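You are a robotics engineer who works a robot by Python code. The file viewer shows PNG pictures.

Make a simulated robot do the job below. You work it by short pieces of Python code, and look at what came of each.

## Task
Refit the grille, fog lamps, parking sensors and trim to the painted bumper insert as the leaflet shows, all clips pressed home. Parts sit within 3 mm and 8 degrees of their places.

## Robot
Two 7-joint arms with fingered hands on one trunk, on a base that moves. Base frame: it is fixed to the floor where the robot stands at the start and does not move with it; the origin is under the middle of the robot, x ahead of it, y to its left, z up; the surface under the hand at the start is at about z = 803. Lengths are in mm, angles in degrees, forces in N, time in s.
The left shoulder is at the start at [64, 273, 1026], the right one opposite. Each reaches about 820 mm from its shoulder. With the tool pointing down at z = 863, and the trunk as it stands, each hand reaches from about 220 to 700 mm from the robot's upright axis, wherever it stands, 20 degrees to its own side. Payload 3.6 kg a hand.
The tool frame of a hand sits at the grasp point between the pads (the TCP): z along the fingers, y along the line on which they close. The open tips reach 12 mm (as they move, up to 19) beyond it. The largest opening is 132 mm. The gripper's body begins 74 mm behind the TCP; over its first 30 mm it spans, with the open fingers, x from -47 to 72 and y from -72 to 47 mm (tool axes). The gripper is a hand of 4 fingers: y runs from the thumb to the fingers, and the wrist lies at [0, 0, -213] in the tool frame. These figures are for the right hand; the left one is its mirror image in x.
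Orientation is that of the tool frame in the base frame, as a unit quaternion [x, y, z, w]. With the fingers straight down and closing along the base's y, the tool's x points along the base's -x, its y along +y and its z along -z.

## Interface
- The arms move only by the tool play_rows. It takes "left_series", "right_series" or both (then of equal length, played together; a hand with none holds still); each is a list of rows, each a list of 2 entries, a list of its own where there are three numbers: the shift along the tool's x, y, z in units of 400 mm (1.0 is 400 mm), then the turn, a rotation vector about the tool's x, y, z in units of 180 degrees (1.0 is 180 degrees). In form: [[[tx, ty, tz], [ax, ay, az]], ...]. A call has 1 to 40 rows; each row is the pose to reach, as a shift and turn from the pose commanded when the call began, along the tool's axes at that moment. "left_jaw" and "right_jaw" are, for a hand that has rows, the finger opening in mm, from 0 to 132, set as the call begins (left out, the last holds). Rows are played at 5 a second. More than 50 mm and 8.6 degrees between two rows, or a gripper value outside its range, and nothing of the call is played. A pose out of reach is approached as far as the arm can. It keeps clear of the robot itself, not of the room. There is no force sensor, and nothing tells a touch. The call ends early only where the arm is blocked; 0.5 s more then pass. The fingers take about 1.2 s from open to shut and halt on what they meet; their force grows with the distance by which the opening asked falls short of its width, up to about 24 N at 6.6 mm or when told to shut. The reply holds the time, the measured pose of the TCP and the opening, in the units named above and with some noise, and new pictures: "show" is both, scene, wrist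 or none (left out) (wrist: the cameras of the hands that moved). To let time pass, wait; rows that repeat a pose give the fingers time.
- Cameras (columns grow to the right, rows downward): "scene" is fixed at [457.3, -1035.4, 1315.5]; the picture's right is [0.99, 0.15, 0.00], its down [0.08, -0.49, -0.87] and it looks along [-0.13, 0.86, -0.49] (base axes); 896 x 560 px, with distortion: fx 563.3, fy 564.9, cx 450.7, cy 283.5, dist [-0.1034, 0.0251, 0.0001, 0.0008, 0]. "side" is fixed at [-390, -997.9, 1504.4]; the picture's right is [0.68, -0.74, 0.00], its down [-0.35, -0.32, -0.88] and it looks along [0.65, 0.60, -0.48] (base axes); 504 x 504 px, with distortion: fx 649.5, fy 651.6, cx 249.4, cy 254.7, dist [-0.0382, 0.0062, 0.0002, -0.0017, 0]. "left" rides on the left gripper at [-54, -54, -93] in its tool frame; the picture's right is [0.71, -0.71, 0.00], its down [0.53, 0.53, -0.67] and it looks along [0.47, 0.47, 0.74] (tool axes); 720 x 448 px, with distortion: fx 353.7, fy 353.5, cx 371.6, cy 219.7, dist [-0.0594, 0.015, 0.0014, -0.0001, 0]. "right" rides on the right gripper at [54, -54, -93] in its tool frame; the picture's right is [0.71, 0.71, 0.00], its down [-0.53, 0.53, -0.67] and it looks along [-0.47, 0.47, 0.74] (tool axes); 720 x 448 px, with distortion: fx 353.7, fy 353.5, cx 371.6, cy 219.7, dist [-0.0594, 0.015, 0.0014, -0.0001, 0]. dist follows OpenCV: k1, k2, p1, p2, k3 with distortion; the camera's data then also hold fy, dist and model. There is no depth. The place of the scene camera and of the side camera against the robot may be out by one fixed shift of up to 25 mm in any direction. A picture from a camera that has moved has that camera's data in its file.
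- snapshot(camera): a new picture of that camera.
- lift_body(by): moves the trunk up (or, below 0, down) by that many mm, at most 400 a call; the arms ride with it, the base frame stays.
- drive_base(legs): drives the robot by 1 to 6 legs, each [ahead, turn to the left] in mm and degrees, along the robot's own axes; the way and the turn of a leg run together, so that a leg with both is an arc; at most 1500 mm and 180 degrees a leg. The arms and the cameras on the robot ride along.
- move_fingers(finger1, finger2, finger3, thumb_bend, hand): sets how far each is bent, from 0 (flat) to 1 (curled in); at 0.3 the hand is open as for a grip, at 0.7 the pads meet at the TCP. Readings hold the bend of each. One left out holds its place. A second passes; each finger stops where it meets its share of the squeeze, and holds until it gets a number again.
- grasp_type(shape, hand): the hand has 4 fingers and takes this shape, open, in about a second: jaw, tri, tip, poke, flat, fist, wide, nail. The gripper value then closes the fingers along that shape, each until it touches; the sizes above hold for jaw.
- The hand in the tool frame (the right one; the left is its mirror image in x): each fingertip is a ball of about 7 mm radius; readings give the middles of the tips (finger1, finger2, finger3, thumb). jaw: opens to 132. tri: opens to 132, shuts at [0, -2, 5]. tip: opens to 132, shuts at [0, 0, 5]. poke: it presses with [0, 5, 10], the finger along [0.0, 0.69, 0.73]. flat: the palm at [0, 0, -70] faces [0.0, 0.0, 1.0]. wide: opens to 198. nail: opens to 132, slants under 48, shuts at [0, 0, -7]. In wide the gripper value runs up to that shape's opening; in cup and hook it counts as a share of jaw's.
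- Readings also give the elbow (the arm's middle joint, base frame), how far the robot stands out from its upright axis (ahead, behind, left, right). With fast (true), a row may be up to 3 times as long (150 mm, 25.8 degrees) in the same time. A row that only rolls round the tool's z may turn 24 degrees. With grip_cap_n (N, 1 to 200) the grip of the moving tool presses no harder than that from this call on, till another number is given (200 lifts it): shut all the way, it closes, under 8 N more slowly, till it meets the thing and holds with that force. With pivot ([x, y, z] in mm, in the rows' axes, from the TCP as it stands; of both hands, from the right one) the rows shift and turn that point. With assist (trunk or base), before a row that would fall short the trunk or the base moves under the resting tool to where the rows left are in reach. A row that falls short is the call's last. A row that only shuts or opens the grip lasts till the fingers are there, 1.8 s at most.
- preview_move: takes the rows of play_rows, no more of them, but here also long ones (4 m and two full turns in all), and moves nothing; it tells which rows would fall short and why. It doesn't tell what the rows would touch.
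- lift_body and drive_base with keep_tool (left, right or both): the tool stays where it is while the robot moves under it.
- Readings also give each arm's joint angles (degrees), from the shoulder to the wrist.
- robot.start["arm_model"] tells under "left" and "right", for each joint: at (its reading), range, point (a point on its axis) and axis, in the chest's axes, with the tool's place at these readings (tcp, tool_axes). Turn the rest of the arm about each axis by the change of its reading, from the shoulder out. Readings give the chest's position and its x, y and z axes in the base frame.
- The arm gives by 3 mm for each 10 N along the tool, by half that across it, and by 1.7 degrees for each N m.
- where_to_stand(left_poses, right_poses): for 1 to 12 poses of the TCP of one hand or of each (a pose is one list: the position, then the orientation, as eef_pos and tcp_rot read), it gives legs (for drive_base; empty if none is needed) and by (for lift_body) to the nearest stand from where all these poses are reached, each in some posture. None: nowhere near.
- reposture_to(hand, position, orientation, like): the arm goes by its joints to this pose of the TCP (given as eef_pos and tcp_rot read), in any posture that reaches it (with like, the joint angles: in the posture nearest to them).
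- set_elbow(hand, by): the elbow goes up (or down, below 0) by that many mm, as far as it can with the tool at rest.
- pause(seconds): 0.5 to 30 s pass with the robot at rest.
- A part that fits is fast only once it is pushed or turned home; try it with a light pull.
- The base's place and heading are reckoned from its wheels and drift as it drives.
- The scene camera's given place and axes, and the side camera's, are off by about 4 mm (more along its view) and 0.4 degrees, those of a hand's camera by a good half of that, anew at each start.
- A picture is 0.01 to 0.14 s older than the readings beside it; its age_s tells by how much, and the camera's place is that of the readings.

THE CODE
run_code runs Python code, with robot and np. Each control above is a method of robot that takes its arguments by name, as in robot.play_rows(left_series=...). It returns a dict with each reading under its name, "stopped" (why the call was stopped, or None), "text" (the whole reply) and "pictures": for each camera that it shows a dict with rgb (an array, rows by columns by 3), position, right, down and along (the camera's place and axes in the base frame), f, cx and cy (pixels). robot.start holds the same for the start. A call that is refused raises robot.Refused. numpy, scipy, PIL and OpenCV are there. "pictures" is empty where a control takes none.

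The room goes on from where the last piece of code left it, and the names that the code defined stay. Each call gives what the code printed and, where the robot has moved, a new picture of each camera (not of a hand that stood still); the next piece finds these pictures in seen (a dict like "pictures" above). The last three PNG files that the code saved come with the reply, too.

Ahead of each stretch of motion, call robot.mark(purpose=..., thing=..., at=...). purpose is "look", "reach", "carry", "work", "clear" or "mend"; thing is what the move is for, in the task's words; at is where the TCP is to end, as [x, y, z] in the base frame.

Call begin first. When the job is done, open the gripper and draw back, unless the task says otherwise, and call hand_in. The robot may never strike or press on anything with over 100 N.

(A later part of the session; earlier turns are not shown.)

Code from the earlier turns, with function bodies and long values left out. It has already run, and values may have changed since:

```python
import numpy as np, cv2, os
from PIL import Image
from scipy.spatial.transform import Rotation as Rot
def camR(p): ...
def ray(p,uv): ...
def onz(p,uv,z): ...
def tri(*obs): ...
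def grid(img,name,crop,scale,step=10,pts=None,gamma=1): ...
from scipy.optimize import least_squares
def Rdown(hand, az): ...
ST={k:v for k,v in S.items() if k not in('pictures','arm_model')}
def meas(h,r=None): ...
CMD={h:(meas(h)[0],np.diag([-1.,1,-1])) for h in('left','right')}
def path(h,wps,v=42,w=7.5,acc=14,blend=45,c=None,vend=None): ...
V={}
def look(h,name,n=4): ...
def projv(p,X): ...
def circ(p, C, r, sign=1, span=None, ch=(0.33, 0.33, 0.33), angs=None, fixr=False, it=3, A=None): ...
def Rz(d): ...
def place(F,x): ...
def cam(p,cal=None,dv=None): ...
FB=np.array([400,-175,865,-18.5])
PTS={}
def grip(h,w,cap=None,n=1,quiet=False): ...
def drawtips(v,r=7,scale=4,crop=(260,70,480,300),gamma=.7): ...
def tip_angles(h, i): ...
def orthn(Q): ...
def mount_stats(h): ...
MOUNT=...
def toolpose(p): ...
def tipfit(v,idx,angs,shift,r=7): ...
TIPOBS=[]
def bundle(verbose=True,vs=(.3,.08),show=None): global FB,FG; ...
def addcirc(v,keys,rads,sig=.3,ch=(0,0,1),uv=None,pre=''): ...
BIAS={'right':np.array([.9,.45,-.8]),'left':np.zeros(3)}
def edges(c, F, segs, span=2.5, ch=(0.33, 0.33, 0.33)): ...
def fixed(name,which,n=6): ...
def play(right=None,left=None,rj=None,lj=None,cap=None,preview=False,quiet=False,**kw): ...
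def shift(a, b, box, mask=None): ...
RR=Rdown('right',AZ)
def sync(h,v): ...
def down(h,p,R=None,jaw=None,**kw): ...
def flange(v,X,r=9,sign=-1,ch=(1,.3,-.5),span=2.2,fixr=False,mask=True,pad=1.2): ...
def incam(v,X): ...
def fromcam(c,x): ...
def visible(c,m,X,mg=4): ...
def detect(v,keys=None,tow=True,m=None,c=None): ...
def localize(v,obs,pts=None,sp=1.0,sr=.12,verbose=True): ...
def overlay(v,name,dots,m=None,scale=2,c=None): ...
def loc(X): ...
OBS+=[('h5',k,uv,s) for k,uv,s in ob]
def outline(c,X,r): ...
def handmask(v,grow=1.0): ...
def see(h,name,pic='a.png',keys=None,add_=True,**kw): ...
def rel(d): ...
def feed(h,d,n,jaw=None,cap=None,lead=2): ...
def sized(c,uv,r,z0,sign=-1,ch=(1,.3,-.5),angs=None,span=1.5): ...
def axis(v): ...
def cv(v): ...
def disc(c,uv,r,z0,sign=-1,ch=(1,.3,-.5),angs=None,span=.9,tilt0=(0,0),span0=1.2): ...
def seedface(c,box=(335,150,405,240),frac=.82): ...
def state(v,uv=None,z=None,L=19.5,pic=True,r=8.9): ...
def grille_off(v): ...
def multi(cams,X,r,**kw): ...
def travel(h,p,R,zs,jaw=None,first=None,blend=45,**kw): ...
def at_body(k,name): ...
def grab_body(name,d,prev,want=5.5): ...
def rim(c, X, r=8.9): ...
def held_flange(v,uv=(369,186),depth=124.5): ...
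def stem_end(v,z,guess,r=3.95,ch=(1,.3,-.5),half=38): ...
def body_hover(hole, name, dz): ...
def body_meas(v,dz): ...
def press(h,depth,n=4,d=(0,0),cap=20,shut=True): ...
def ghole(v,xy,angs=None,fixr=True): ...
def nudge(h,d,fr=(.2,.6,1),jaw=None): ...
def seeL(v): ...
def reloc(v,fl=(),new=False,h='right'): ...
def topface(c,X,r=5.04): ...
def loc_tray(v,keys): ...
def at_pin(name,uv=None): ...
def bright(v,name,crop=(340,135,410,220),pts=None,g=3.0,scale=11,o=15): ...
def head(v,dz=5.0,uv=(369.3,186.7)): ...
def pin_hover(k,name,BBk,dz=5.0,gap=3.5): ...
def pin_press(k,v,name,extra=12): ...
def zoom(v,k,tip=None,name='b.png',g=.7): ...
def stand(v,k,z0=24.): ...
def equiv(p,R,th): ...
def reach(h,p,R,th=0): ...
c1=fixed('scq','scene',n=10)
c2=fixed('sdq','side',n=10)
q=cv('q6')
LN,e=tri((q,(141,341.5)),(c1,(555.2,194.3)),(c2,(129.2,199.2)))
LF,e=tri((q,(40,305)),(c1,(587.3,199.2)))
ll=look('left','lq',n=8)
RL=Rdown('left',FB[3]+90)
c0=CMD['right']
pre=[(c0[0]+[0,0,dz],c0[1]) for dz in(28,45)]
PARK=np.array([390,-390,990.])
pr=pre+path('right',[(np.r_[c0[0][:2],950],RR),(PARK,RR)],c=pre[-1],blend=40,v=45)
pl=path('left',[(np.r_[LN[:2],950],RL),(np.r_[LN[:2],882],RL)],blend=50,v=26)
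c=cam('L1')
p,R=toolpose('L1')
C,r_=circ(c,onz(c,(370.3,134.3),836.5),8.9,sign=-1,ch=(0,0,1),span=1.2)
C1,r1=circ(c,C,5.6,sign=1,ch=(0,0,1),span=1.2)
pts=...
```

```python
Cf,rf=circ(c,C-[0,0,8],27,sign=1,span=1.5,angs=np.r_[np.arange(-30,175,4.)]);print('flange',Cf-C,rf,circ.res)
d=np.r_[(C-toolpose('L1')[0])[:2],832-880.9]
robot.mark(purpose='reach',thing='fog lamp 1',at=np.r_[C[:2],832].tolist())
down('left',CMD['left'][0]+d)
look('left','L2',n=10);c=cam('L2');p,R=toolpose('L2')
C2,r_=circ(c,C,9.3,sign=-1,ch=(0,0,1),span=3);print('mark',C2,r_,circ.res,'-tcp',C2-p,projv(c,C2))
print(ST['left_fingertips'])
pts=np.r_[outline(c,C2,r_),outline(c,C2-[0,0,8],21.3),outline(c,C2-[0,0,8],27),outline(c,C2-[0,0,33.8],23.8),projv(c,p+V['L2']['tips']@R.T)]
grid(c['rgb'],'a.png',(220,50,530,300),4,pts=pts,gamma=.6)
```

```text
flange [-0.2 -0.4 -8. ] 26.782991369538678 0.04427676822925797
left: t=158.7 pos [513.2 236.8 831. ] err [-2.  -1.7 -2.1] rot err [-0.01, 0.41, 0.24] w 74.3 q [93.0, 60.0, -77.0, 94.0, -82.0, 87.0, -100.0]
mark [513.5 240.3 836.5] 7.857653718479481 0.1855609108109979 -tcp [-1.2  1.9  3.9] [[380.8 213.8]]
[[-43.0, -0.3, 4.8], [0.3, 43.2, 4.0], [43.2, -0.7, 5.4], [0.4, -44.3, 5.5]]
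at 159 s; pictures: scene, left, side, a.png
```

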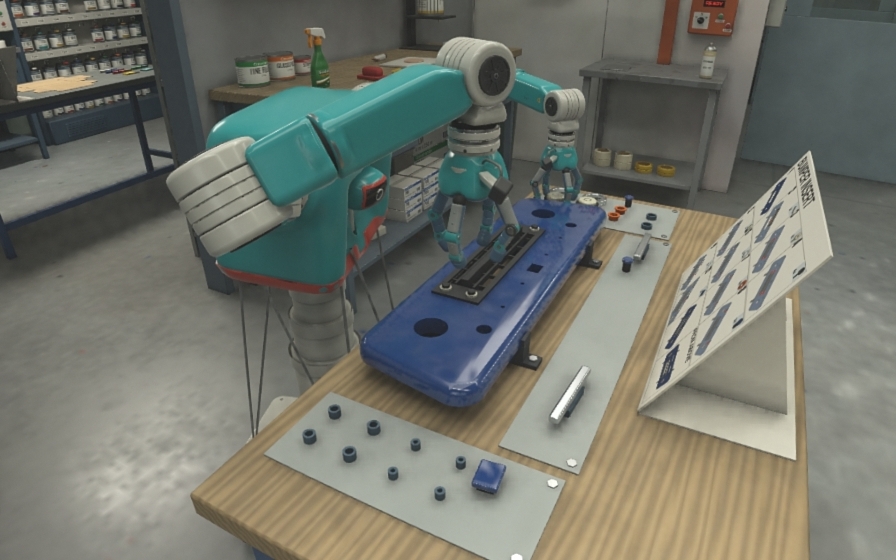

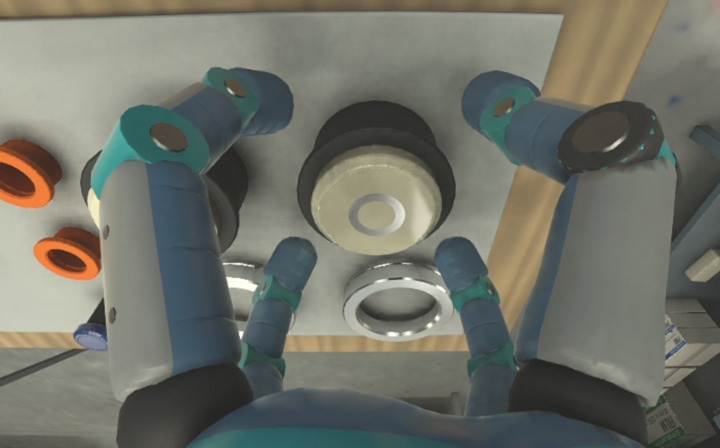

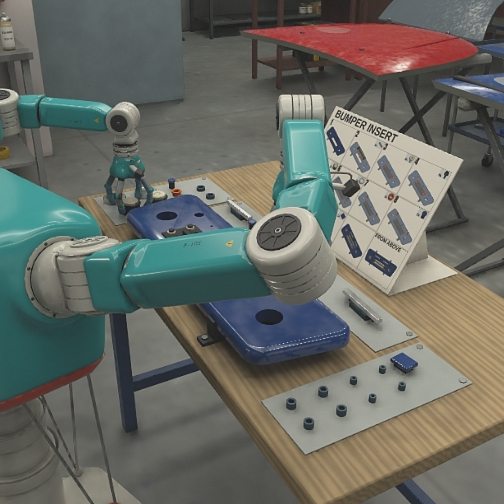

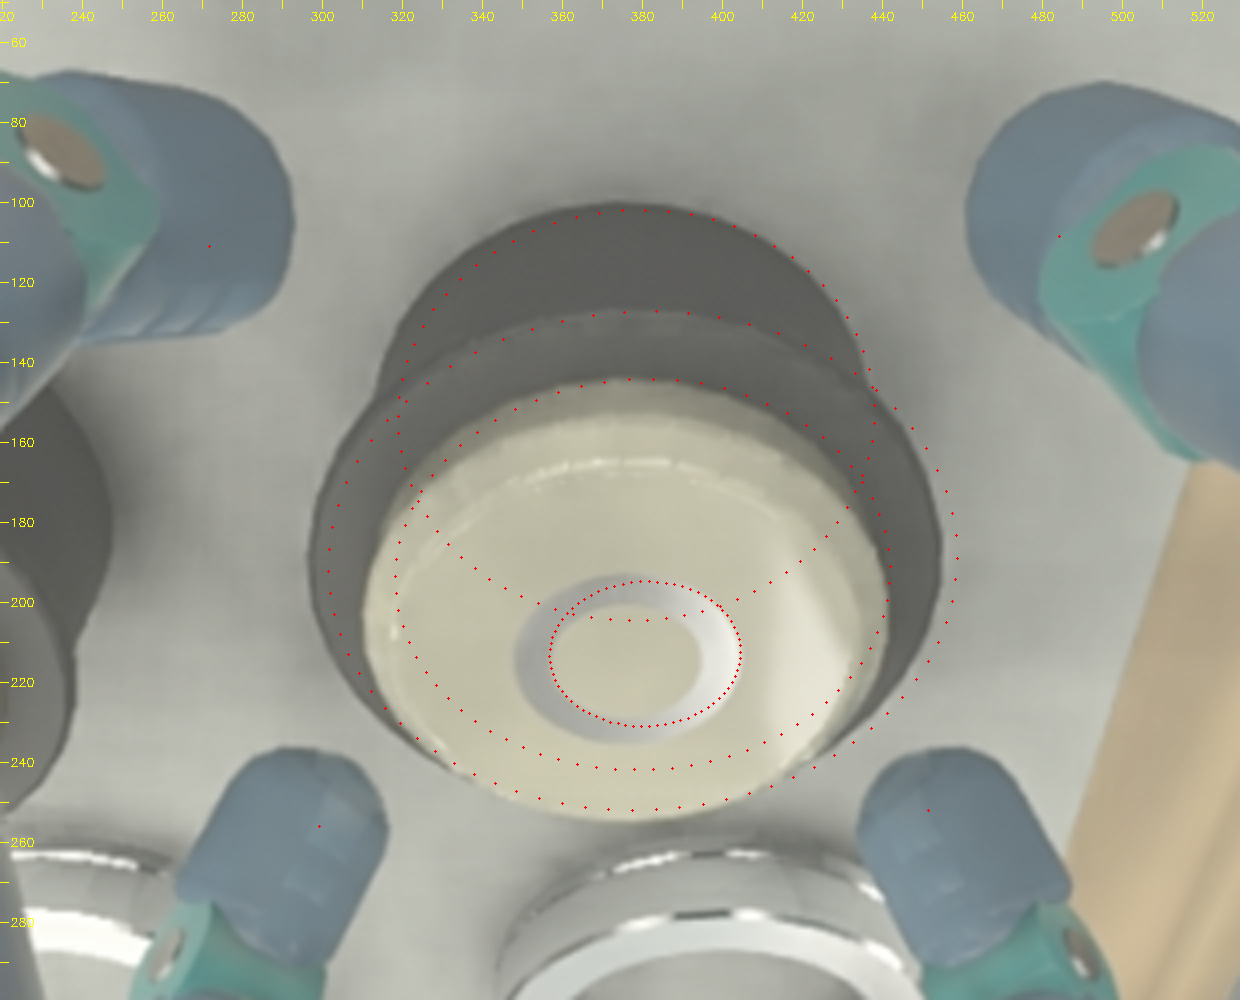

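```python
def rev(c,X,feats,n0=(0,0),tilt=True,fixz=False,spans=(2.0,1.2,.9),mask=None,verbose=False,st=6.):
    # feats: (r,dz,a0,a1,sign,ch); angles from the direction toward the camera
    x=np.r_[X,np.radians(n0)]
    for sp in spans:
        A=Rot.from_rotvec([x[3],x[4],0]).as_matrix();az=np.degrees(np.arctan2(*(c['position']-x[:3])[1::-1]));ob=[]
        for r,dz,a0,a1,sg,ch in feats:
            an=az+np.arange(a0,a1,min(4.,60/r));Cc=x[:3]+A[:,2]*dz
            if mask is not None:
                P_=Cc+r*np.c_[np.cos(np.radians(an)),np.sin(np.radians(an)),0*an]@A.T;an=an[visible(c,mask,P_)]
            if len(an)<4: ob.append(None);continue
            circ(c,Cc,r,sign=sg,ch=ch,angs=an,span=sp,A=A,it=1,fixr=True);ob.append(ray(c,projv(c,circ.pts)))
        def f(x,each=False):
            n=Rot.from_rotvec([x[3],x[4],0]).apply([0,0,1]);out=[]
            for (r,dz,*_),D in zip(feats,ob):
                if D is None: continue
                Cc=x[:3]+n*dz;t=((Cc-c['position'])@n)/(D@n);out.append(np.linalg.norm(c['position']+D*t[:,None]-Cc,axis=1)-r)
            if each: return out
            return np.r_[np.concatenate(out),(x[3:]-np.radians(n0))*(np.degrees(1)/st*.1 if tilt else 1e3),(x[2]-X[2])*(1e2 if fixz else .01)]
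        x=least_squares(f,x,loss='cauchy',f_scale=.12,x_scale=[1,1,1,.05,.05]).x
    rev.U=np.concatenate([projv(c,c['position']+100*D) for D in ob if D is not None]);rev.res=[(round(float(np.median(q)),2),round(float(np.median(abs(q-np.median(q)))),2)) for q in f(x,True)]
    if verbose: print(rev.res)
    return x[:3],Rot.from_rotvec([x[3],x[4],0]).apply([0,0,1])
G3=(.33,.33,.33);BR=(-1,0,1)
def model_pts(c,X,n,feats,step=5):
    A=Rot.align_vectors([n],[[0,0,1]])[0].as_matrix();a=np.radians(np.arange(0,360,step))
    return np.concatenate([projv(c,X+n*f[1]+f[0]*np.c_[np.cos(a),np.sin(a),0*a]@A.T) for f in feats])
LAMP=[(9.3,0,0,360,-1,BR),(5.9,0,0,360,1,BR),(21.5,-8,-60,60,-1,G3),(26.8,-8,65,130,1,G3),(26.8,-8,-130,-65,1,G3),(23.9,-33.8,-55,55,1,G3)]
for v in('L1','L2'):
    c=cam(v);X,n=rev(c,C,LAMP,tilt=False,verbose=True);print(v,X,X-toolpose(v)[0],projv(c,X));V[v]['lamp']=X
    X,n=rev(c,C,LAMP,tilt=True,verbose=True);print(v,X,np.degrees(n[:2]))
grid(c['rgb'],'a.png',(220,50,530,300),4,pts=rev.U,gamma=.6)
print(tri(*[(cam(v),projv(cam(v),V[v]['lamp'])[0]) for v in('L1','L2')]))
```

```text
[(-0.04, 0.03), (0.09, 0.03), (-0.12, 0.06), (-0.03, 0.1), (0.05, 0.16), (0.51, 0.03)]
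L1 [513.6 239.7 836.1] [  1.3  -1.7 -45. ] [[369.7 134.6]]
[(-0.01, 0.04), (0.11, 0.03), (-0.15, 0.08), (0.01, 0.03), (0.01, 0.08), (0.01, 0.05)]
L1 [513.6 239.6 836.4] [0.6 1.1]
[(-0.09, 0.05), (0.21, 0.06), (-0.06, 0.05), (0.0, 0.19), (0.0, 0.21), (0.63, 0.02)]
L2 [514.8 239.4 837.7] [0.2 1.  5.1] [[376.2 215.3]]
[(-0.03, 0.06), (0.27, 0.05), (-0.07, 0.07), (-0.0, 0.05), (-0.03, 0.06), (0.01, 0.05)]
L2 [514.7 239.1 838.2] [0.6 1.5]
(array([513.5, 237.4, 840.2]), [array([-1.6,  0.1]), array([ 2.1, -0.2])])
at 159 s; pictures: a.png
```

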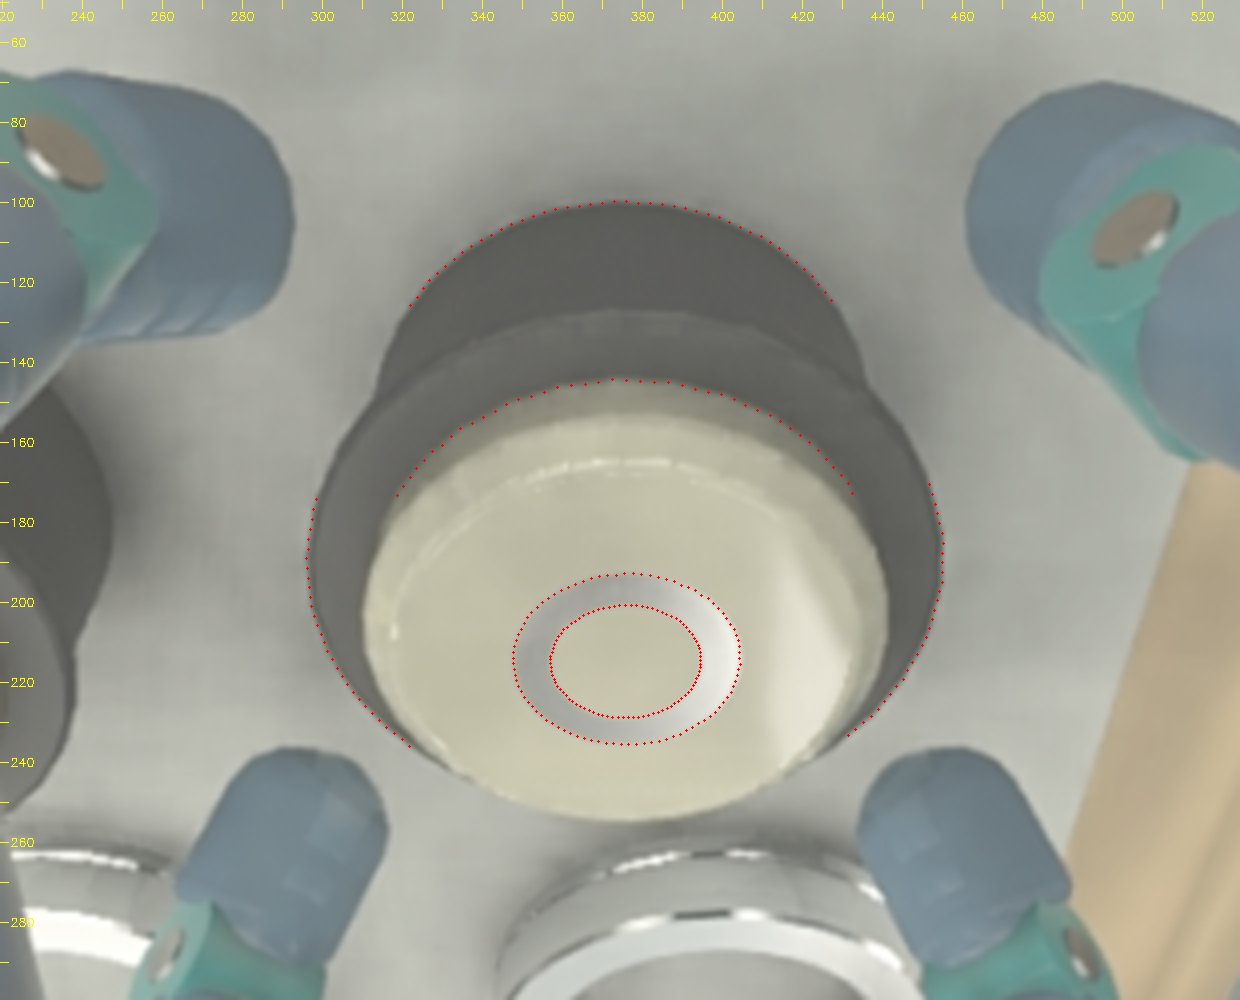

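```python
for v in('L1','L2'):
    c=cam(v);X=V[v]['lamp'];az=np.degrees(np.arctan2(*(c['position']-X)[1::-1]))
    for dz in(-32,-33.8,-35,-36.5):
        Cb,rb=circ(c,X+[0,0,dz],24.1,sign=1,span=1.8,angs=az+np.arange(-66,66,2.));print(v,dz,Cb-X,round(rb,2),round(circ.res,3))
grip('left',0,cap=4)
look('left','L3',n=10);c=cam('L3');print(ST['left_fingertips'])
X,n=rev(c,V['L2']['lamp'],LAMP,mask=handmask('L3'),verbose=True);print(X,X-toolpose('L3')[0],projv(c,X),np.degrees(n[:2]))
grid(c['rgb'],'a.png',(220,50,530,300),4,pts=rev.U,gamma=.6)
```

```text
L1 -32 [ -0.4  -0.7 -32. ] 24.17 0.026
L1 -33.8 [ -0.1  -0.  -33.8] 24.43 0.026
L1 -35 [  0.    0.5 -35. ] 24.6 0.026
L1 -36.5 [  0.3   1.1 -36.5] 24.82 0.026
L2 -32 [ -0.4  -1.2 -32. ] 24.18 0.033
L2 -33.8 [ -0.1  -0.1 -33.8] 24.54 0.033
L2 -35 [  0.1   0.6 -35. ] 24.79 0.034
L2 -36.5 [  0.4   1.5 -36.5] 25.09 0.034
left: t=160.2 pos [513.3 236.9 830.7] err [-1.9 -1.6 -2.4] rot err [-0.01, 0.41, 0.24] w 47.9 q [93.0, 60.0, -77.0, 94.0, -82.0, 87.0, -100.0]
[[-28.7, -0.3, 4.9], [-0.2, 28.9, 5.4], [29.0, 0.0, 3.9], [-0.5, -29.1, 5.3]]
[(-0.03, 0.07), (0.21, 0.07), (-0.09, 0.1), (-0.02, 0.11), (-0.08, 0.11), (0.03, 0.03)]
[515.5 238.9 842.2] [0.7 0.5 9.9] [[374.3 224.5]] [-0.4  1.7]
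at 160 s; pictures: scene, left, side, a.png
```

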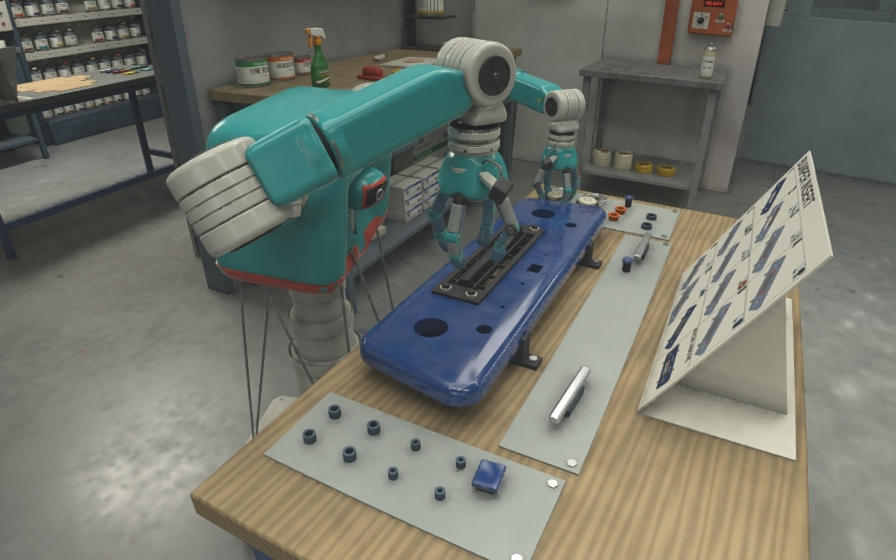

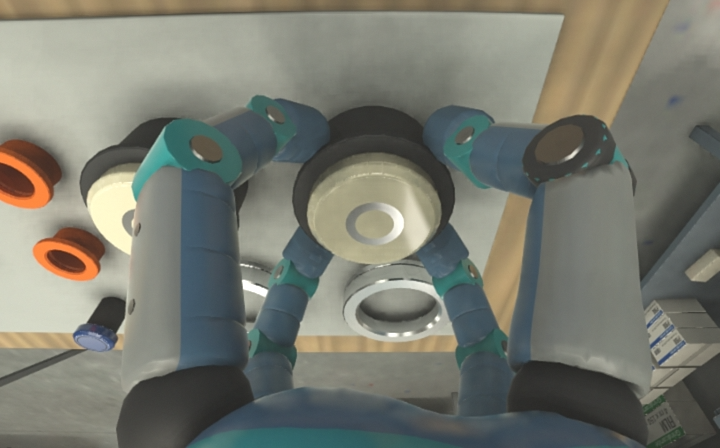

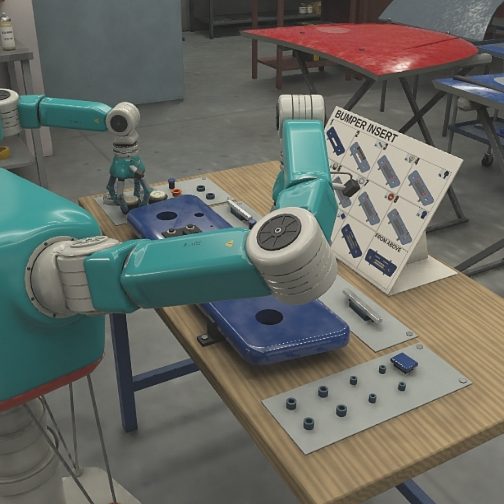

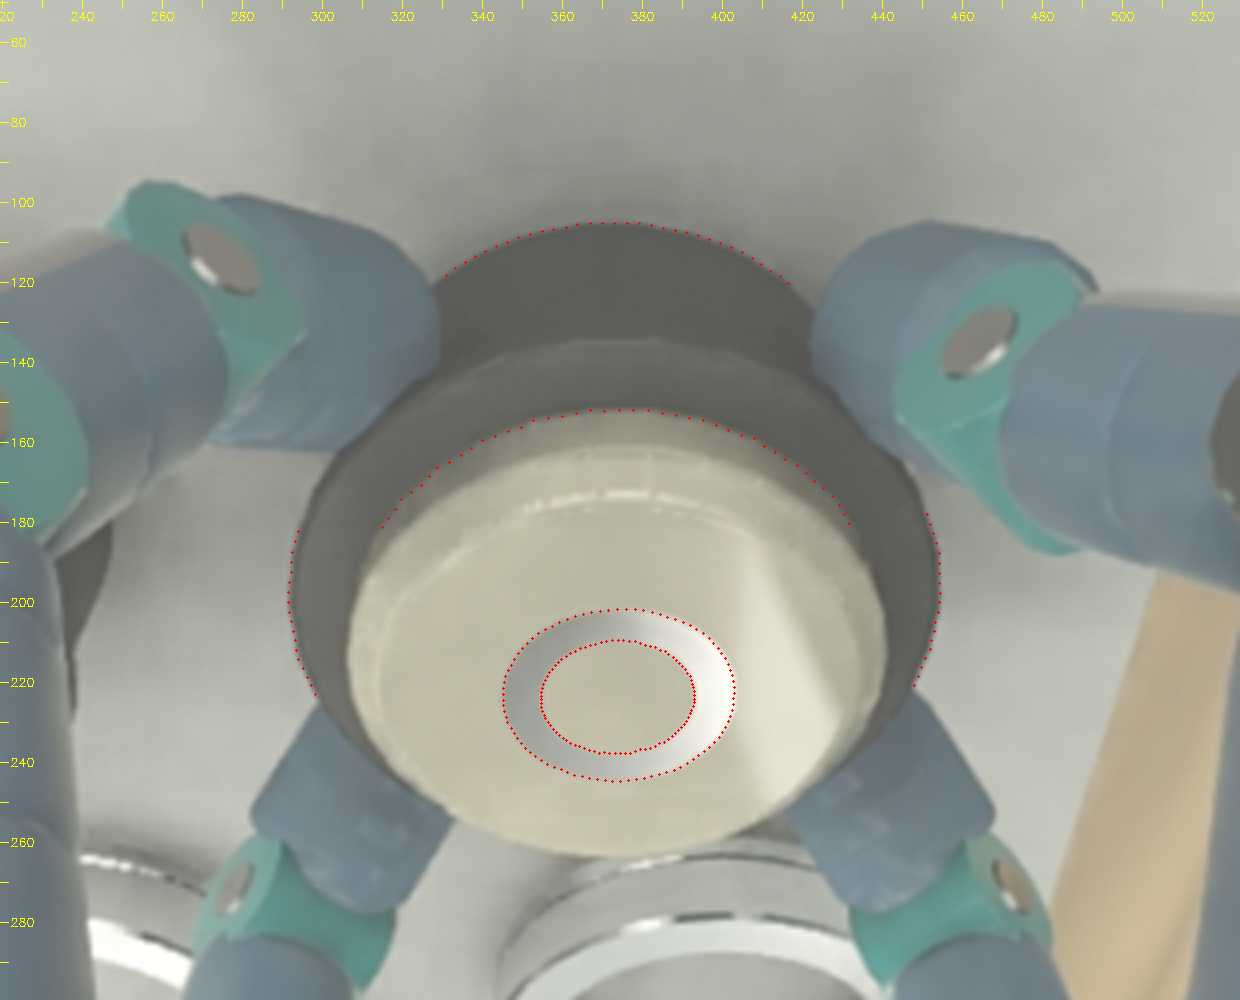

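```python
LAMP=[(9.25,0,0,360,-1,BR),(6.05,0,0,360,1,BR),(21.4,-8,-60,60,-1,G3),(26.8,-8,65,120,1,G3),(26.8,-8,-120,-65,1,G3),(24.45,-33.8,-55,55,1,G3)]
BIAS['left']=np.array([-1.5,-.5,-1.5])
p=place(FB,(5.9,235.5,6+23.9))-[.7,.5,0]
robot.mark(purpose='carry',thing='fog lamp 1',at=p.tolist())
travel('left',p-BIAS['left'],RL,912,first=(4,14,30),blend=25,v=35)
look('left','L4',n=10);print(ST['left_fingertips'])
c=cam('L4');ob,dots=detect('L4');print(ob)
overlay('L4','a.png',np.r_[np.array(dots).reshape(-1,3),place(FB,[(5.9+24.2*np.cos(a),235.5+24.2*np.sin(a),0) for a in np.arange(0,6.3,.1)]),place(FB,[(74+11*np.cos(a),205.3+11*np.sin(a),0) for a in np.arange(0,6.3,.2)])],handmask('L4'))
```

```text
left: t=163.1 pos [484.8  63.8 888.8] err [-1.1  0.4 -1.3] rot err [0.02, 0.26, 0.24] w 47.1 q [106.0, 38.0, -78.0, 86.0, -75.0, 90.0, -83.0]
[[-28.7, -0.3, 4.9], [-0.2, 28.9, 5.4], [28.9, 0.3, 5.5], [-0.5, -29.1, 5.3]]
[('sensL', array([174.5,  75.7]), 0.25), ('fogL', array([374.5, 149.2]), 0.5)]
at 163 s; pictures: scene, left, side, a.png
```

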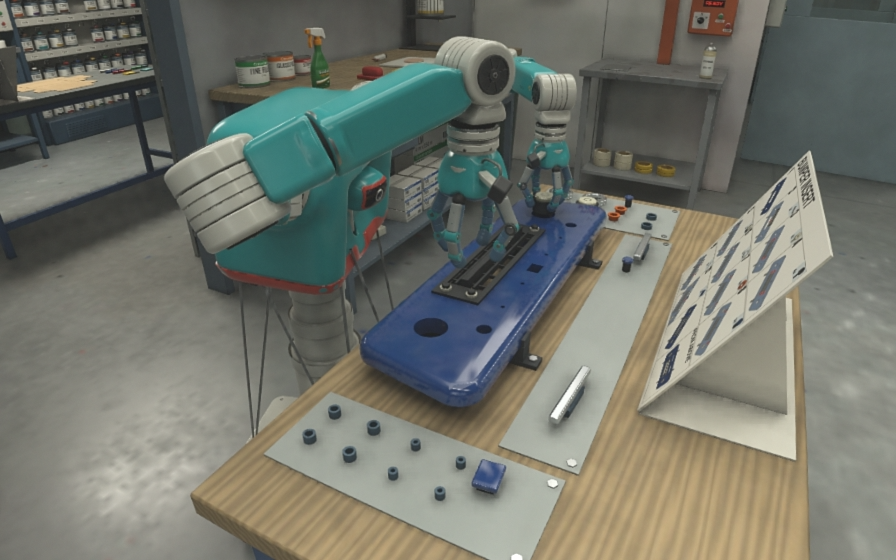

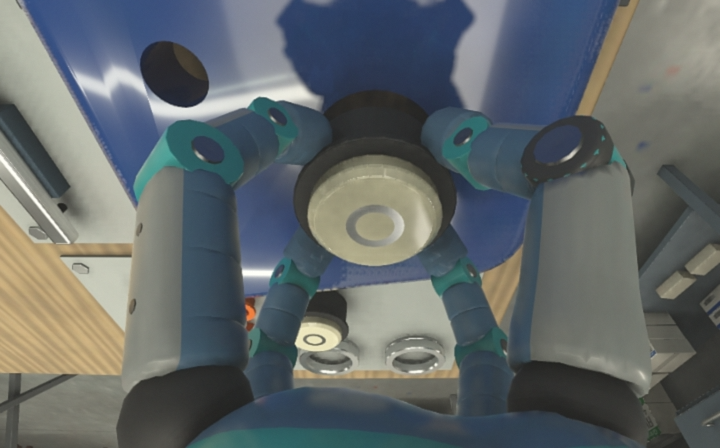

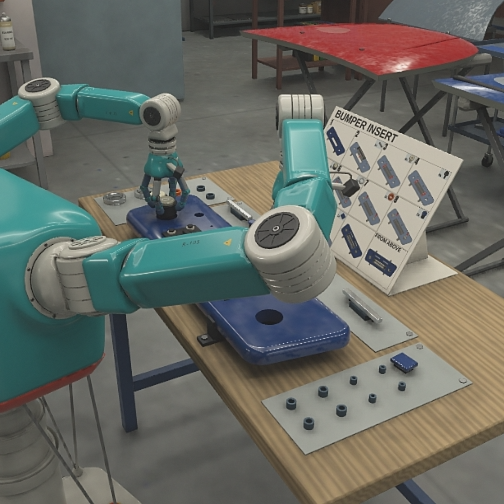

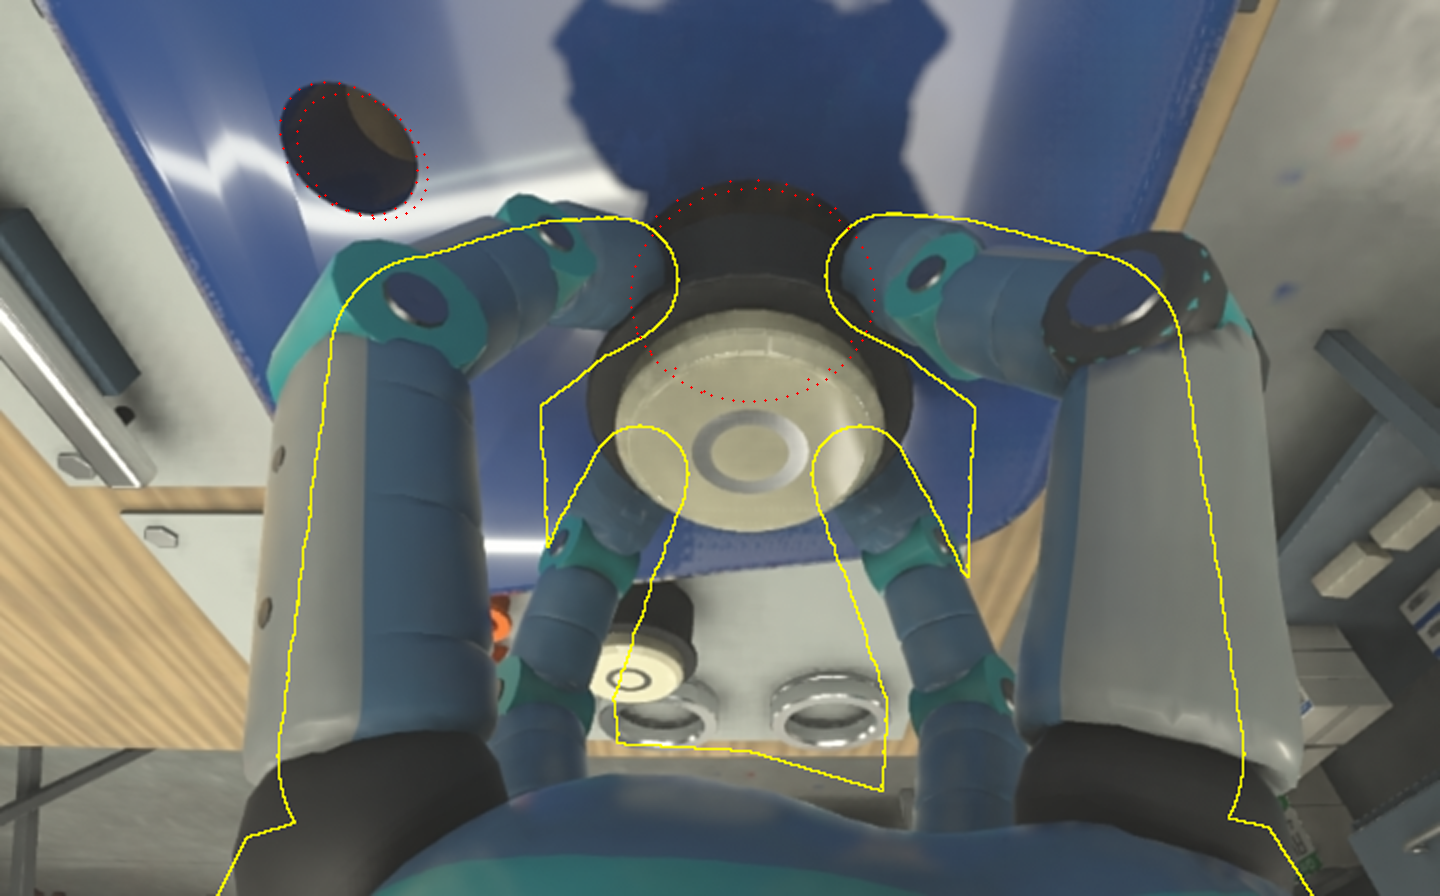

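```python
def mark(v,X0,r=9.25):
    c=cv(v);C,r_=circ(c,X0,r,sign=-1,ch=BR,span=2.5,it=4);return projv(c,C)[0],r_,circ.res,circ.pts
ims=[];new=[]
for v,k,uv,z in [('L1','lampN',(370,134.3),836.5),('L2','lampN',(376,214.3),836.5),('L4','lampF',(314.5,339.5),836.5),('q6','lampF',(40,305),836.5),('q3','lampF',(45,292),836.5),('o3','lampF',(107,316),836.5),('o6','lampF',(98,327),836.5)]:
    c=cv(v);u,r_,res,P=mark(v,onz(c,uv,z));print(v,k,u,round(r_,2),round(res,2));new.append((v,k,u,.3))
    x,y=np.round(u).astype(int);ims.append(grid(c['rgb'],'a.png',(x-35,y-30,x+35,y+30),4,step=0,pts=projv(c,P)))
OR=(1,0,-1)
for v,k,uv,z in [('L1','or1',(81,115),812),('L2','or1',(17,177),812),('L2','or2',(66,259),812)]:
    c=cv(v);C,r_=circ(c,onz(c,uv,z),14,sign=-1,ch=OR,span=3,it=4,angs=FB[3]+90+np.arange(-120,120,4.));u=projv(c,C)[0];print(v,k,u,C,round(r_,2),round(circ.res,2))
    x,y=np.round(u).astype(int);x=max(x,35);ims.append(grid(c['rgb'],'a.png',(x-35,y-30,x+35,y+30),4,step=0,pts=projv(c,circ.pts)))
Image.fromarray(np.vstack([np.hstack(ims[:5]),np.hstack(ims[5:10])])).save('a.png')
grid(V['L4']['rgb'],'b.png',(300,75,450,165),8,gamma=.45)
print([(o[0],o[1],np.round(o[2],1).tolist()) for o in OBS if o[1] in('or1','or2','s2','s1','boltL','boltNL')],[(o[0],o[1]) for o in OBS if o[0]=='l0'])
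```

```text
L1 lampN [369.7 134.6] 9.23 0.03
L2 lampN [376.2 215.5] 9.33 0.03
L4 lampF [313.8 339.5] 9.36 0.25
q6 lampF [ 40.1 305. ] 9.53 0.35
q3 lampF [ 45.1 294.8] 9.51 0.28
o3 lampF [106.6 317.8] 9.53 0.36
o6 lampF [ 99.5 327.2] 9.66 0.27
L1 or1 [ 80.3 117.7] [650.3 194.6 812. ] 14.22 0.03
L2 or1 [  9.8 180.3] [654.7 194.4 812. ] 14.44 0.04
L2 or2 [ 66.  261.2] [675.2 239.  812. ] 14.46 0.04
[('r0', 's1', [360.4, 250.9]), ('r0', 'boltL', [390.9, 233.9]), ('g1', 's1', [374.4, 331.4]), ('g1', 'boltL', [438.6, 314.6]), ('sc0', 's1', [627.2, 258.6]), ('sc0', 'boltL', [595.8, 260.6]), ('sc0', 'or1', [613.3, 214.7]), ('r0', 'or1', [447.8, 304.8]), ('sc0', 'or2', [620.3, 208.3]), ('r0', 'or2', [452.2, 316.2]), ('sc0', 's2', [628.7, 197.0]), ('r0', 's2', [456.2, 333.2]), ('r0', 'boltNL', [530.9, 184.6]), ('l0', 'boltNL', [393.2, 53.8])] [('l0', 'boltNL')]
at 163 s; pictures: a.png, b.png
```

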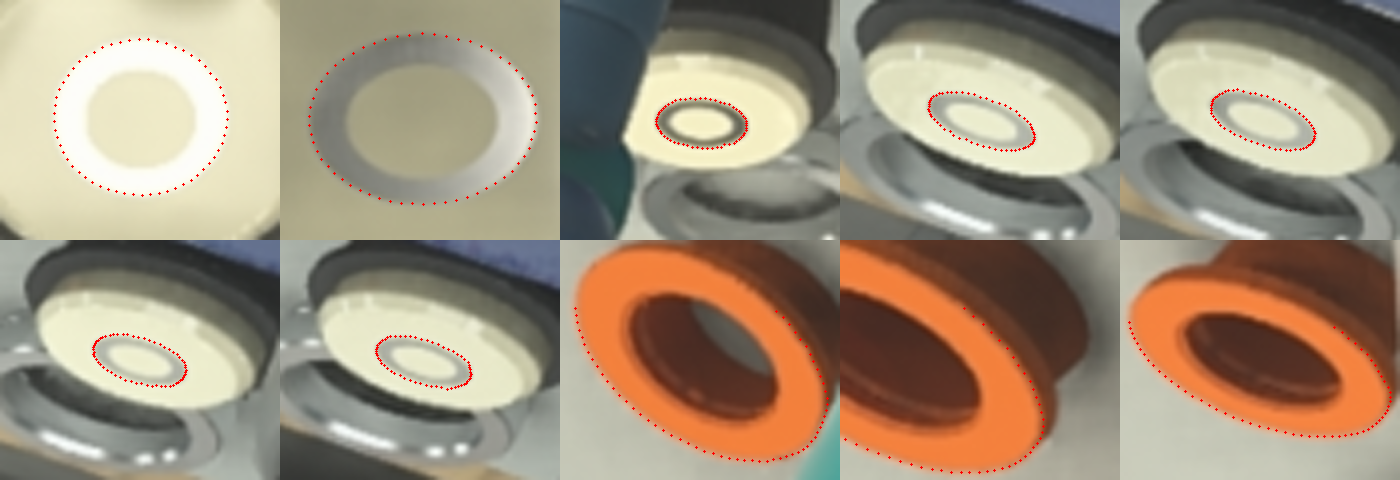

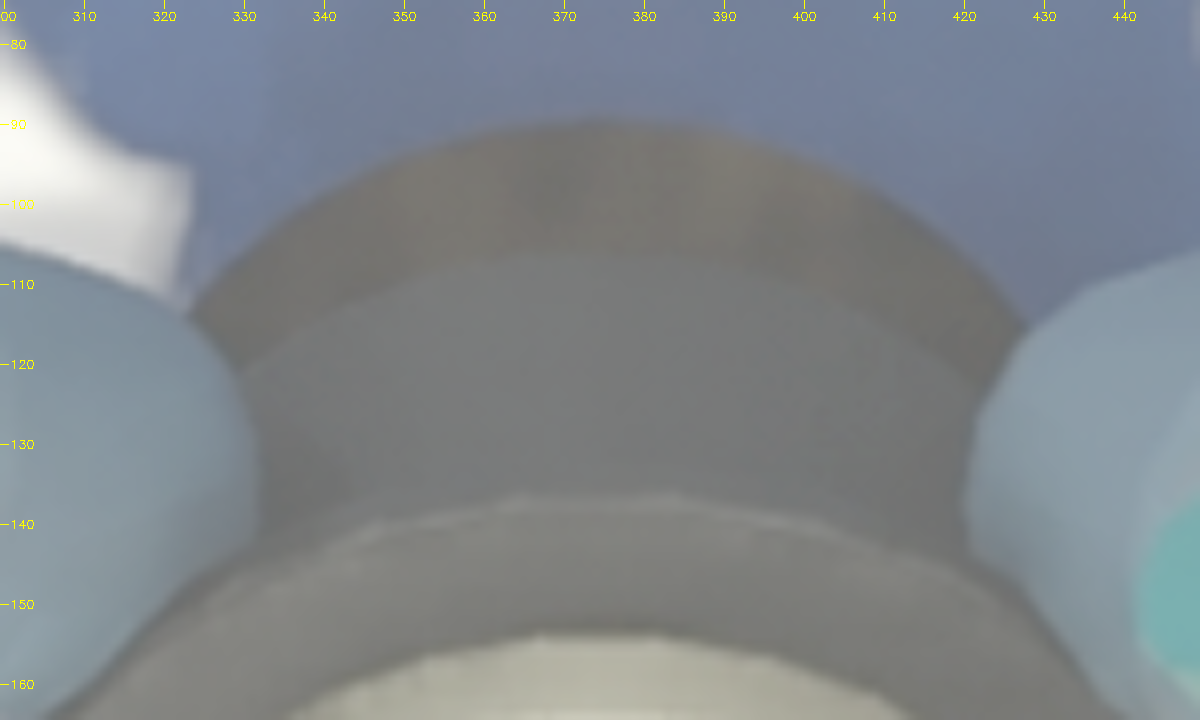

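```python
def loc2(v,circles,sp=1.5,sr=.15,its=(3.5,2,1.2),verbose=True,mask=True,dv0=None):
    # circles: (local centre, r, sign, ch, angle range or None)
    dv=np.zeros(6) if dv0 is None else dv0;m=handmask(v,1.12) if mask else None
    for span in its:
        c=cam(v,dv=dv);ob=[]
        for X,r,sg,ch,ar in circles:
            X=place(FB,X);az=np.degrees(np.arctan2(*(c['position']-X)[1::-1]));an=az+np.arange(*(ar or(0,360)),min(6.,60/r));ring_=np.c_[np.cos(np.radians(an)),np.sin(np.radians(an)),0*an]
            if m is not None: an=an[visible(c,m,X+(r+1.2)*ring_)&visible(c,m,X+(r-1.2)*ring_)]
            if len(an)<8: continue
            circ(c,X,r,sign=sg,ch=ch,angs=an,span=min(span,r*.8),it=1,fixr=True);ob.append((X,r,projv(c,circ.pts)))
        def f(d,each=False):
            c=cam(v,dv=d);o=[(np.linalg.norm((onz(c,U,X[2])-X)[:,:2],axis=1)-r) for X,r,U in ob]
            if each: return o
            return np.r_[np.concatenate([q/.15/np.sqrt(max(1,len(q)/12)) for q in o]),d[:3]/sp,d[3:]/sr]
        dv=least_squares(f,dv,loss='soft_l1',f_scale=.7).x
    V[v]['dv']=dv;c=cv(v);loc2.U=np.concatenate([o[2] for o in ob])
    if verbose: print(v,'dv',np.round(Rz(FB[3]).T@camR(c)@dv[:3],2).tolist(),np.round(dv[3:],2).tolist(),[(o[1],len(q),round(float(np.median(q)),2),round(float(np.median(abs(q-np.median(q)))),2)) for o,q in zip(ob,f(dv,True))])
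    return c
BL=(-.5,0,1)
c=loc2('L4',[((74,205.3,0),11,1,(0,0,1),None),((5.9,235.5,0),24.2,1,(-1,0,1),(-52,52))],sp=3,sr=.25,mask=False)
U=loc2.U
X,n=rev(c,toolpose('L4')[0]+[.7,.5,9.9],LAMP[:5],mask=handmask('L4'),verbose=True);print(loc(X),np.degrees(Rz(FB[3]).T@n)[:2],'axis',loc(axis('L4')),'bottom',loc(X-33.8*n))
LB=[(24.45,-33.8,-42,42,1,(1,0,-1))]
X,n=rev(c,X,LAMP[:5]+LB,mask=handmask('L4'),verbose=True,spans=(1.2,.9));print(loc(X),np.degrees(Rz(FB[3]).T@n)[:2],'bottom',loc(X-33.8*n))
grid(c['rgb'],'b.png',(130,30,470,280),3.5,gamma=.45,pts=np.r_[U,rev.U])
print(projv(c,PTS['or1']),projv(c,LF))
```

```text
L4 dv [1.88, 2.46, -1.45] [0.12, 0.91, 0.61] [(11, 66, 0.18, 0.07), (24.2, 41, -0.0, 0.05)]
[(-0.06, 0.04), (0.08, 0.03), (0.01, 0.04), (0.01, 0.05), (-0.02, 0.1)]
[  7.1 239.7  39.5] [1.3 1.3] axis [  6.5 238.6  29.1] bottom [  6.3 239.    5.8]
[(-0.06, 0.04), (0.08, 0.03), (0.01, 0.04), (0.01, 0.05), (-0.03, 0.1), (-0.01, 0.1)]
[  7.1 239.7  39.5] [1.4 1.3] bottom [  6.3 238.9   5.8]
[[235.7 311.2]] [[313.  340.8]]
at 163 s; pictures: b.png
```

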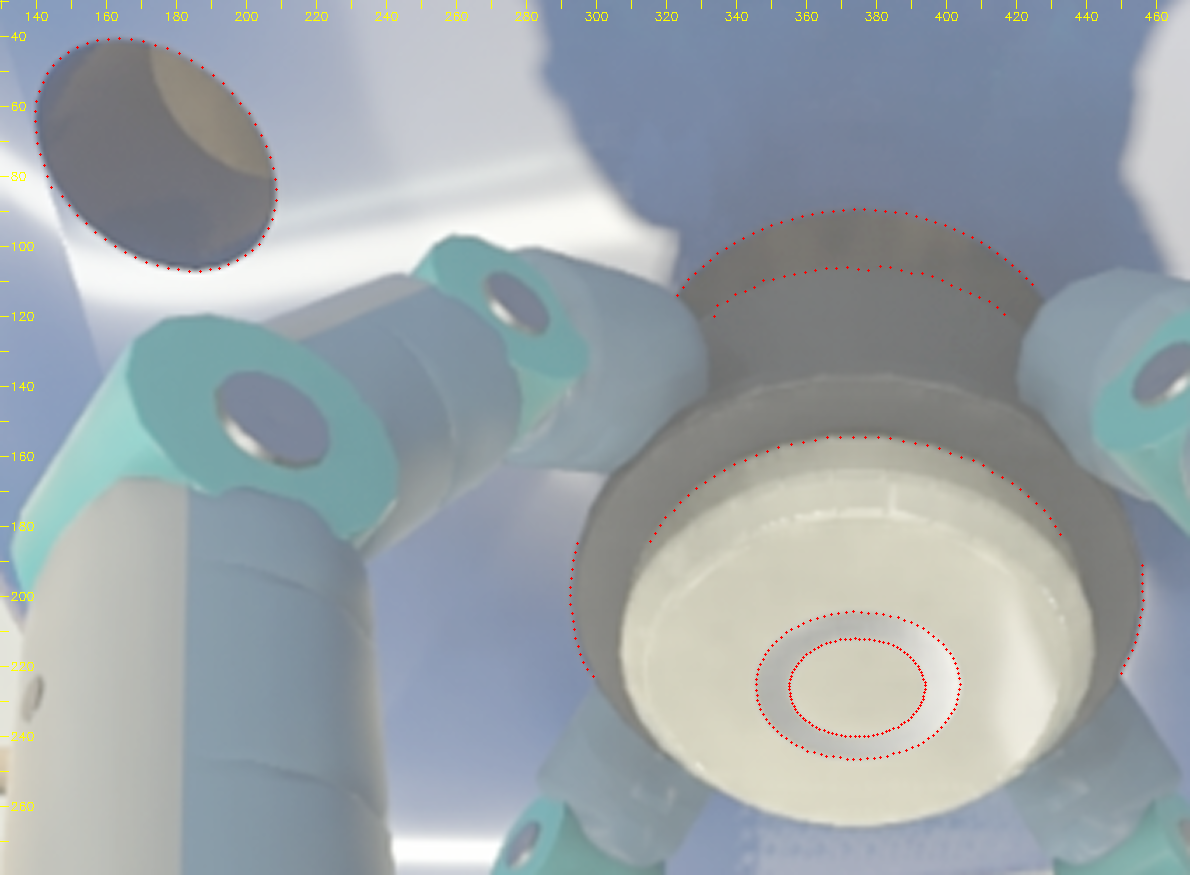

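```python
look('right','Rp',n=10)
for v in V:
    if V[v]['hand']!='right' or 'tips' not in V[v]: continue
    c=cv(v);m=handmask(v,1.1)
    for k,X,r in(('fogL',(5.9,235.5,0),24.2),('fogR',(5.9,-235.5,0),24.2),('sensL',(74,205.3,0),11),('sensR',(74,-205.3,0),11)):
        X=place(FB,X);a=np.arange(0,360,3.);rg=np.c_[np.cos(np.radians(a)),np.sin(np.radians(a)),0*a];ok=visible(c,m,X+(r+1.5)*rg)&visible(c,m,X+(r-1)*rg)
        if ok.mean()<.55 or 'dv' not in V[v]: continue
        C,r_=circ(c,X,r,ch=(0,0,1),angs=a[ok],span=3,it=4)
        if circ.res<.25: print(v,k,round(ok.mean(),2),loc(C)[:2],round(r_,2),round(circ.res,2),'dist',int(np.linalg.norm(C-c['position'])))
```

```text
r0 fogL 0.7 [  6.  235.7] 24.13 0.09 dist 585
r0 sensL 1.0 [ 74.2 205.5] 10.93 0.07 dist 568
h1 sensR 0.67 [  74.  -203.9] 11.16 0.08 dist 308
h5 sensL 1.0 [ 74.1 205.2] 11.1 0.09 dist 421
h6 sensL 1.0 [ 74.  205.2] 11.12 0.14 dist 416
h7 sensL 1.0 [ 73.9 205.4] 11.17 0.12 dist 413
h8 sensL 1.0 [ 74.1 205.3] 11.07 0.15 dist 411
h9 sensL 1.0 [ 74.  205.4] 11.12 0.11 dist 412
h10 sensL 1.0 [ 74.  205.3] 11.09 0.1 dist 412
h11 sensL 0.97 [ 74.  205.3] 11.13 0.12 dist 411
h12 sensL 1.0 [ 74.  205.3] 11.2 0.12 dist 412
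h13 sensL 1.0 [ 74.  205.2] 11.07 0.17 dist 413
h14 sensL 1.0 [ 74.  205.3] 11.15 0.12 dist 411
h15 sensL 1.0 [ 74.  205.4] 11.11 0.08 dist 421
i3 fogL 1.0 [  6.  235.4] 24.16 0.18 dist 444
i4 fogL 1.0 [  5.9 235.3] 24.24 0.23 dist 443
i5 fogL 1.0 [  5.9 235.4] 24.25 0.18 dist 443
i6 fogL 1.0 [  5.9 235.3] 24.27 0.19 dist 441
j4 sensL 0.7 [ 74.  205.4] 11.29 0.02 dist 174
j5 sensL 0.69 [ 74.  205.4] 11.3 0.02 dist 170
j6 sensL 0.58 [ 73.9 205.4] 11.32 0.02 dist 168
k3 sensL 1.0 [ 74.  205.3] 11.33 0.02 dist 179
k4 sensL 1.0 [ 74.  205.3] 11.33 0.02 dist 177
k5 sensL 1.0 [ 74.  205.3] 11.35 0.02 dist 175
k6 sensL 1.0 [ 74.  205.3] 11.34 0.02 dist 175
k7 sensL 1.0 [ 74.  205.3] 11.33 0.02 dist 174
k8 sensL 1.0 [ 74.  205.3] 11.32 0.02 dist 173
m5 sensL 1.0 [ 74.  205.4] 11.05 0.12 dist 417
m6 sensL 1.0 [ 74.  205.4] 11.16 0.1 dist 416
m7 sensL 1.0 [ 74.  205.4] 11.14 0.08 dist 415
m8 sensL 1.0 [ 73.9 205.5] 11.1 0.12 dist 414
n3 fogL 1.0 [  6.  235.4] 24.14 0.14 dist 445
n4 fogL 1.0 [  5.9 235.5] 24.21 0.23 dist 445
n5 fogL 1.0 [  5.9 235.4] 24.17 0.18 dist 444
n6 fogL 1.0 [  5.9 235.4] 24.2 0.2 dist 443
n7 fogL 1.0 [  5.9 235.3] 24.15 0.19 dist 444
o3 sensL 0.78 [ 73.9 205.3] 11.29 0.03 dist 178
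o4 sensL 0.71 [ 74.  205.3] 11.27 0.03 dist 173
o5 sensL 0.55 [ 74.  205.4] 11.27 0.03 dist 171
o6 sensL 1.0 [ 74.  205.3] 11.28 0.02 dist 171
q3 sensL 1.0 [ 74.  205.3] 11.35 0.02 dist 184
q4 sensL 1.0 [ 74.  205.3] 11.32 0.02 dist 179
q5 sensL 1.0 [ 74.  205.3] 11.37 0.02 dist 177
q6 sensL 1.0 [ 74.  205.3] 11.38 0.02 dist 177
at 163 s; pictures: none, as the robot has not moved
```

```python
ims=[]
for v,side in(('q3',1),('q4',1),('q5',1),('q6',1),('k3',1),('k5',1),('k8',1),('Rp',-1)):
    cs=[((74,205.3*side,0),11.32 if side>0 else 11.25,1,(0,0,1),None)]
    if v=='Rp': cs+=[((74.05,-138.3,0),3.1,1,(0,0,1),None),((22.25,-138.35,8.7),9,-1,(1,.3,-.5),(70,290)),((-22.1,-138.4,8.7),9,-1,(1,.3,-.5),(70,290))]
    else: cs+=[((22.1,138.1,8.7),9,-1,(1,.3,-.5),(70,290))]
    dv_old=V[v].get('dv');c=loc2(v,cs,sp=.8,sr=.1,its=(2,1.2),dv0=dv_old)
    m=handmask(v,1.2);X=place(FB,(5.9,235.5*side,0));a=np.arange(0,360,2.);rg=np.c_[np.cos(np.radians(a)),np.sin(np.radians(a)),0*a];ok=visible(c,m,X+26*rg)&visible(c,m,X+23*rg)
    for fx in(False,True):
        C,r_=circ(c,X,24.5,ch=(-1,0,1),angs=a[ok],span=3,it=4,fixr=fx);print('   fog',round(ok.mean(),2),loc(C)[:2],round(r_,2),round(circ.res,2))
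    x,y=np.round(projv(c,X)[0]).astype(int);ims.append(grid(c['rgb'],'a.png',(x-60,y-50,x+60,y+50),3,step=0,pts=projv(c,circ.pts),gamma=.6))
Image.fromarray(np.vstack([np.hstack(ims[:4]),np.hstack(ims[4:8])])).save('a.png')
```

```text
q3 dv [0.9, 0.39, -0.13] [0.0, 0.02, -0.24] [(11.32, 68, 0.01, 0.03), (9, 37, 0.03, 0.04)]
   fog 0.33 [  5.9 235.1] 24.27 0.04
   fog 0.33 [  5.6 235.1] 24.5 0.05
q4 dv [1.49, 0.69, 0.51] [-0.0, -0.0, -0.22] [(11.32, 68, 0.01, 0.02), (9, 37, -0.01, 0.06)]
   fog 0.35 [  5.9 235. ] 24.25 0.04
   fog 0.35 [  5.6 235. ] 24.5 0.05
q5 dv [0.58, 0.41, -0.36] [0.0, 0.04, -0.3] [(11.32, 68, 0.02, 0.03), (9, 37, 0.01, 0.08)]
   fog 0.29 [  5.7 235.1] 24.42 0.05
   fog 0.29 [  5.6 235.1] 24.5 0.04
q6 dv [-0.42, 1.76, -0.38] [-0.02, 0.04, -0.23] [(11.32, 68, 0.02, 0.02), (9, 37, 0.01, 0.06)]
   fog 0.38 [  5.6 235.3] 24.49 0.04
   fog 0.38 [  5.6 235.3] 24.5 0.04
k3 dv [1.3, -0.23, -0.4] [0.01, 0.02, -0.22] [(11.32, 68, -0.0, 0.02), (9, 37, 0.0, 0.04)]
   fog 0.32 [  5.7 235.2] 24.53 0.04
   fog 0.32 [  5.7 235.2] 24.5 0.04
k5 dv [0.07, 1.39, -0.13] [-0.02, 0.05, -0.15] [(11.32, 68, 0.01, 0.02), (9, 37, 0.0, 0.04)]
   fog 0.35 [  5.9 235.2] 24.32 0.04
   fog 0.35 [  5.7 235.1] 24.5 0.05
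k8 dv [1.57, 0.42, 0.71] [0.0, -0.0, -0.1] [(11.32, 68, 0.0, 0.02), (9, 37, -0.01, 0.04)]
   fog 0.43 [  5.7 235.2] 24.4 0.04
   fog 0.43 [  5.6 235.2] 24.5 0.04
Rp dv [-0.7, 2.0, -0.61] [0.09, 0.03, -0.11] [(11.25, 68, -0.1, 0.06), (9, 23, 0.11, 0.17), (9, 22, 0.08, 0.14)]
   fog 0.4 [   6.4 -235.4] 24.22 0.03
   fog 0.4 [   6.1 -235.2] 24.5 0.04
at 163 s; pictures: a.png
```

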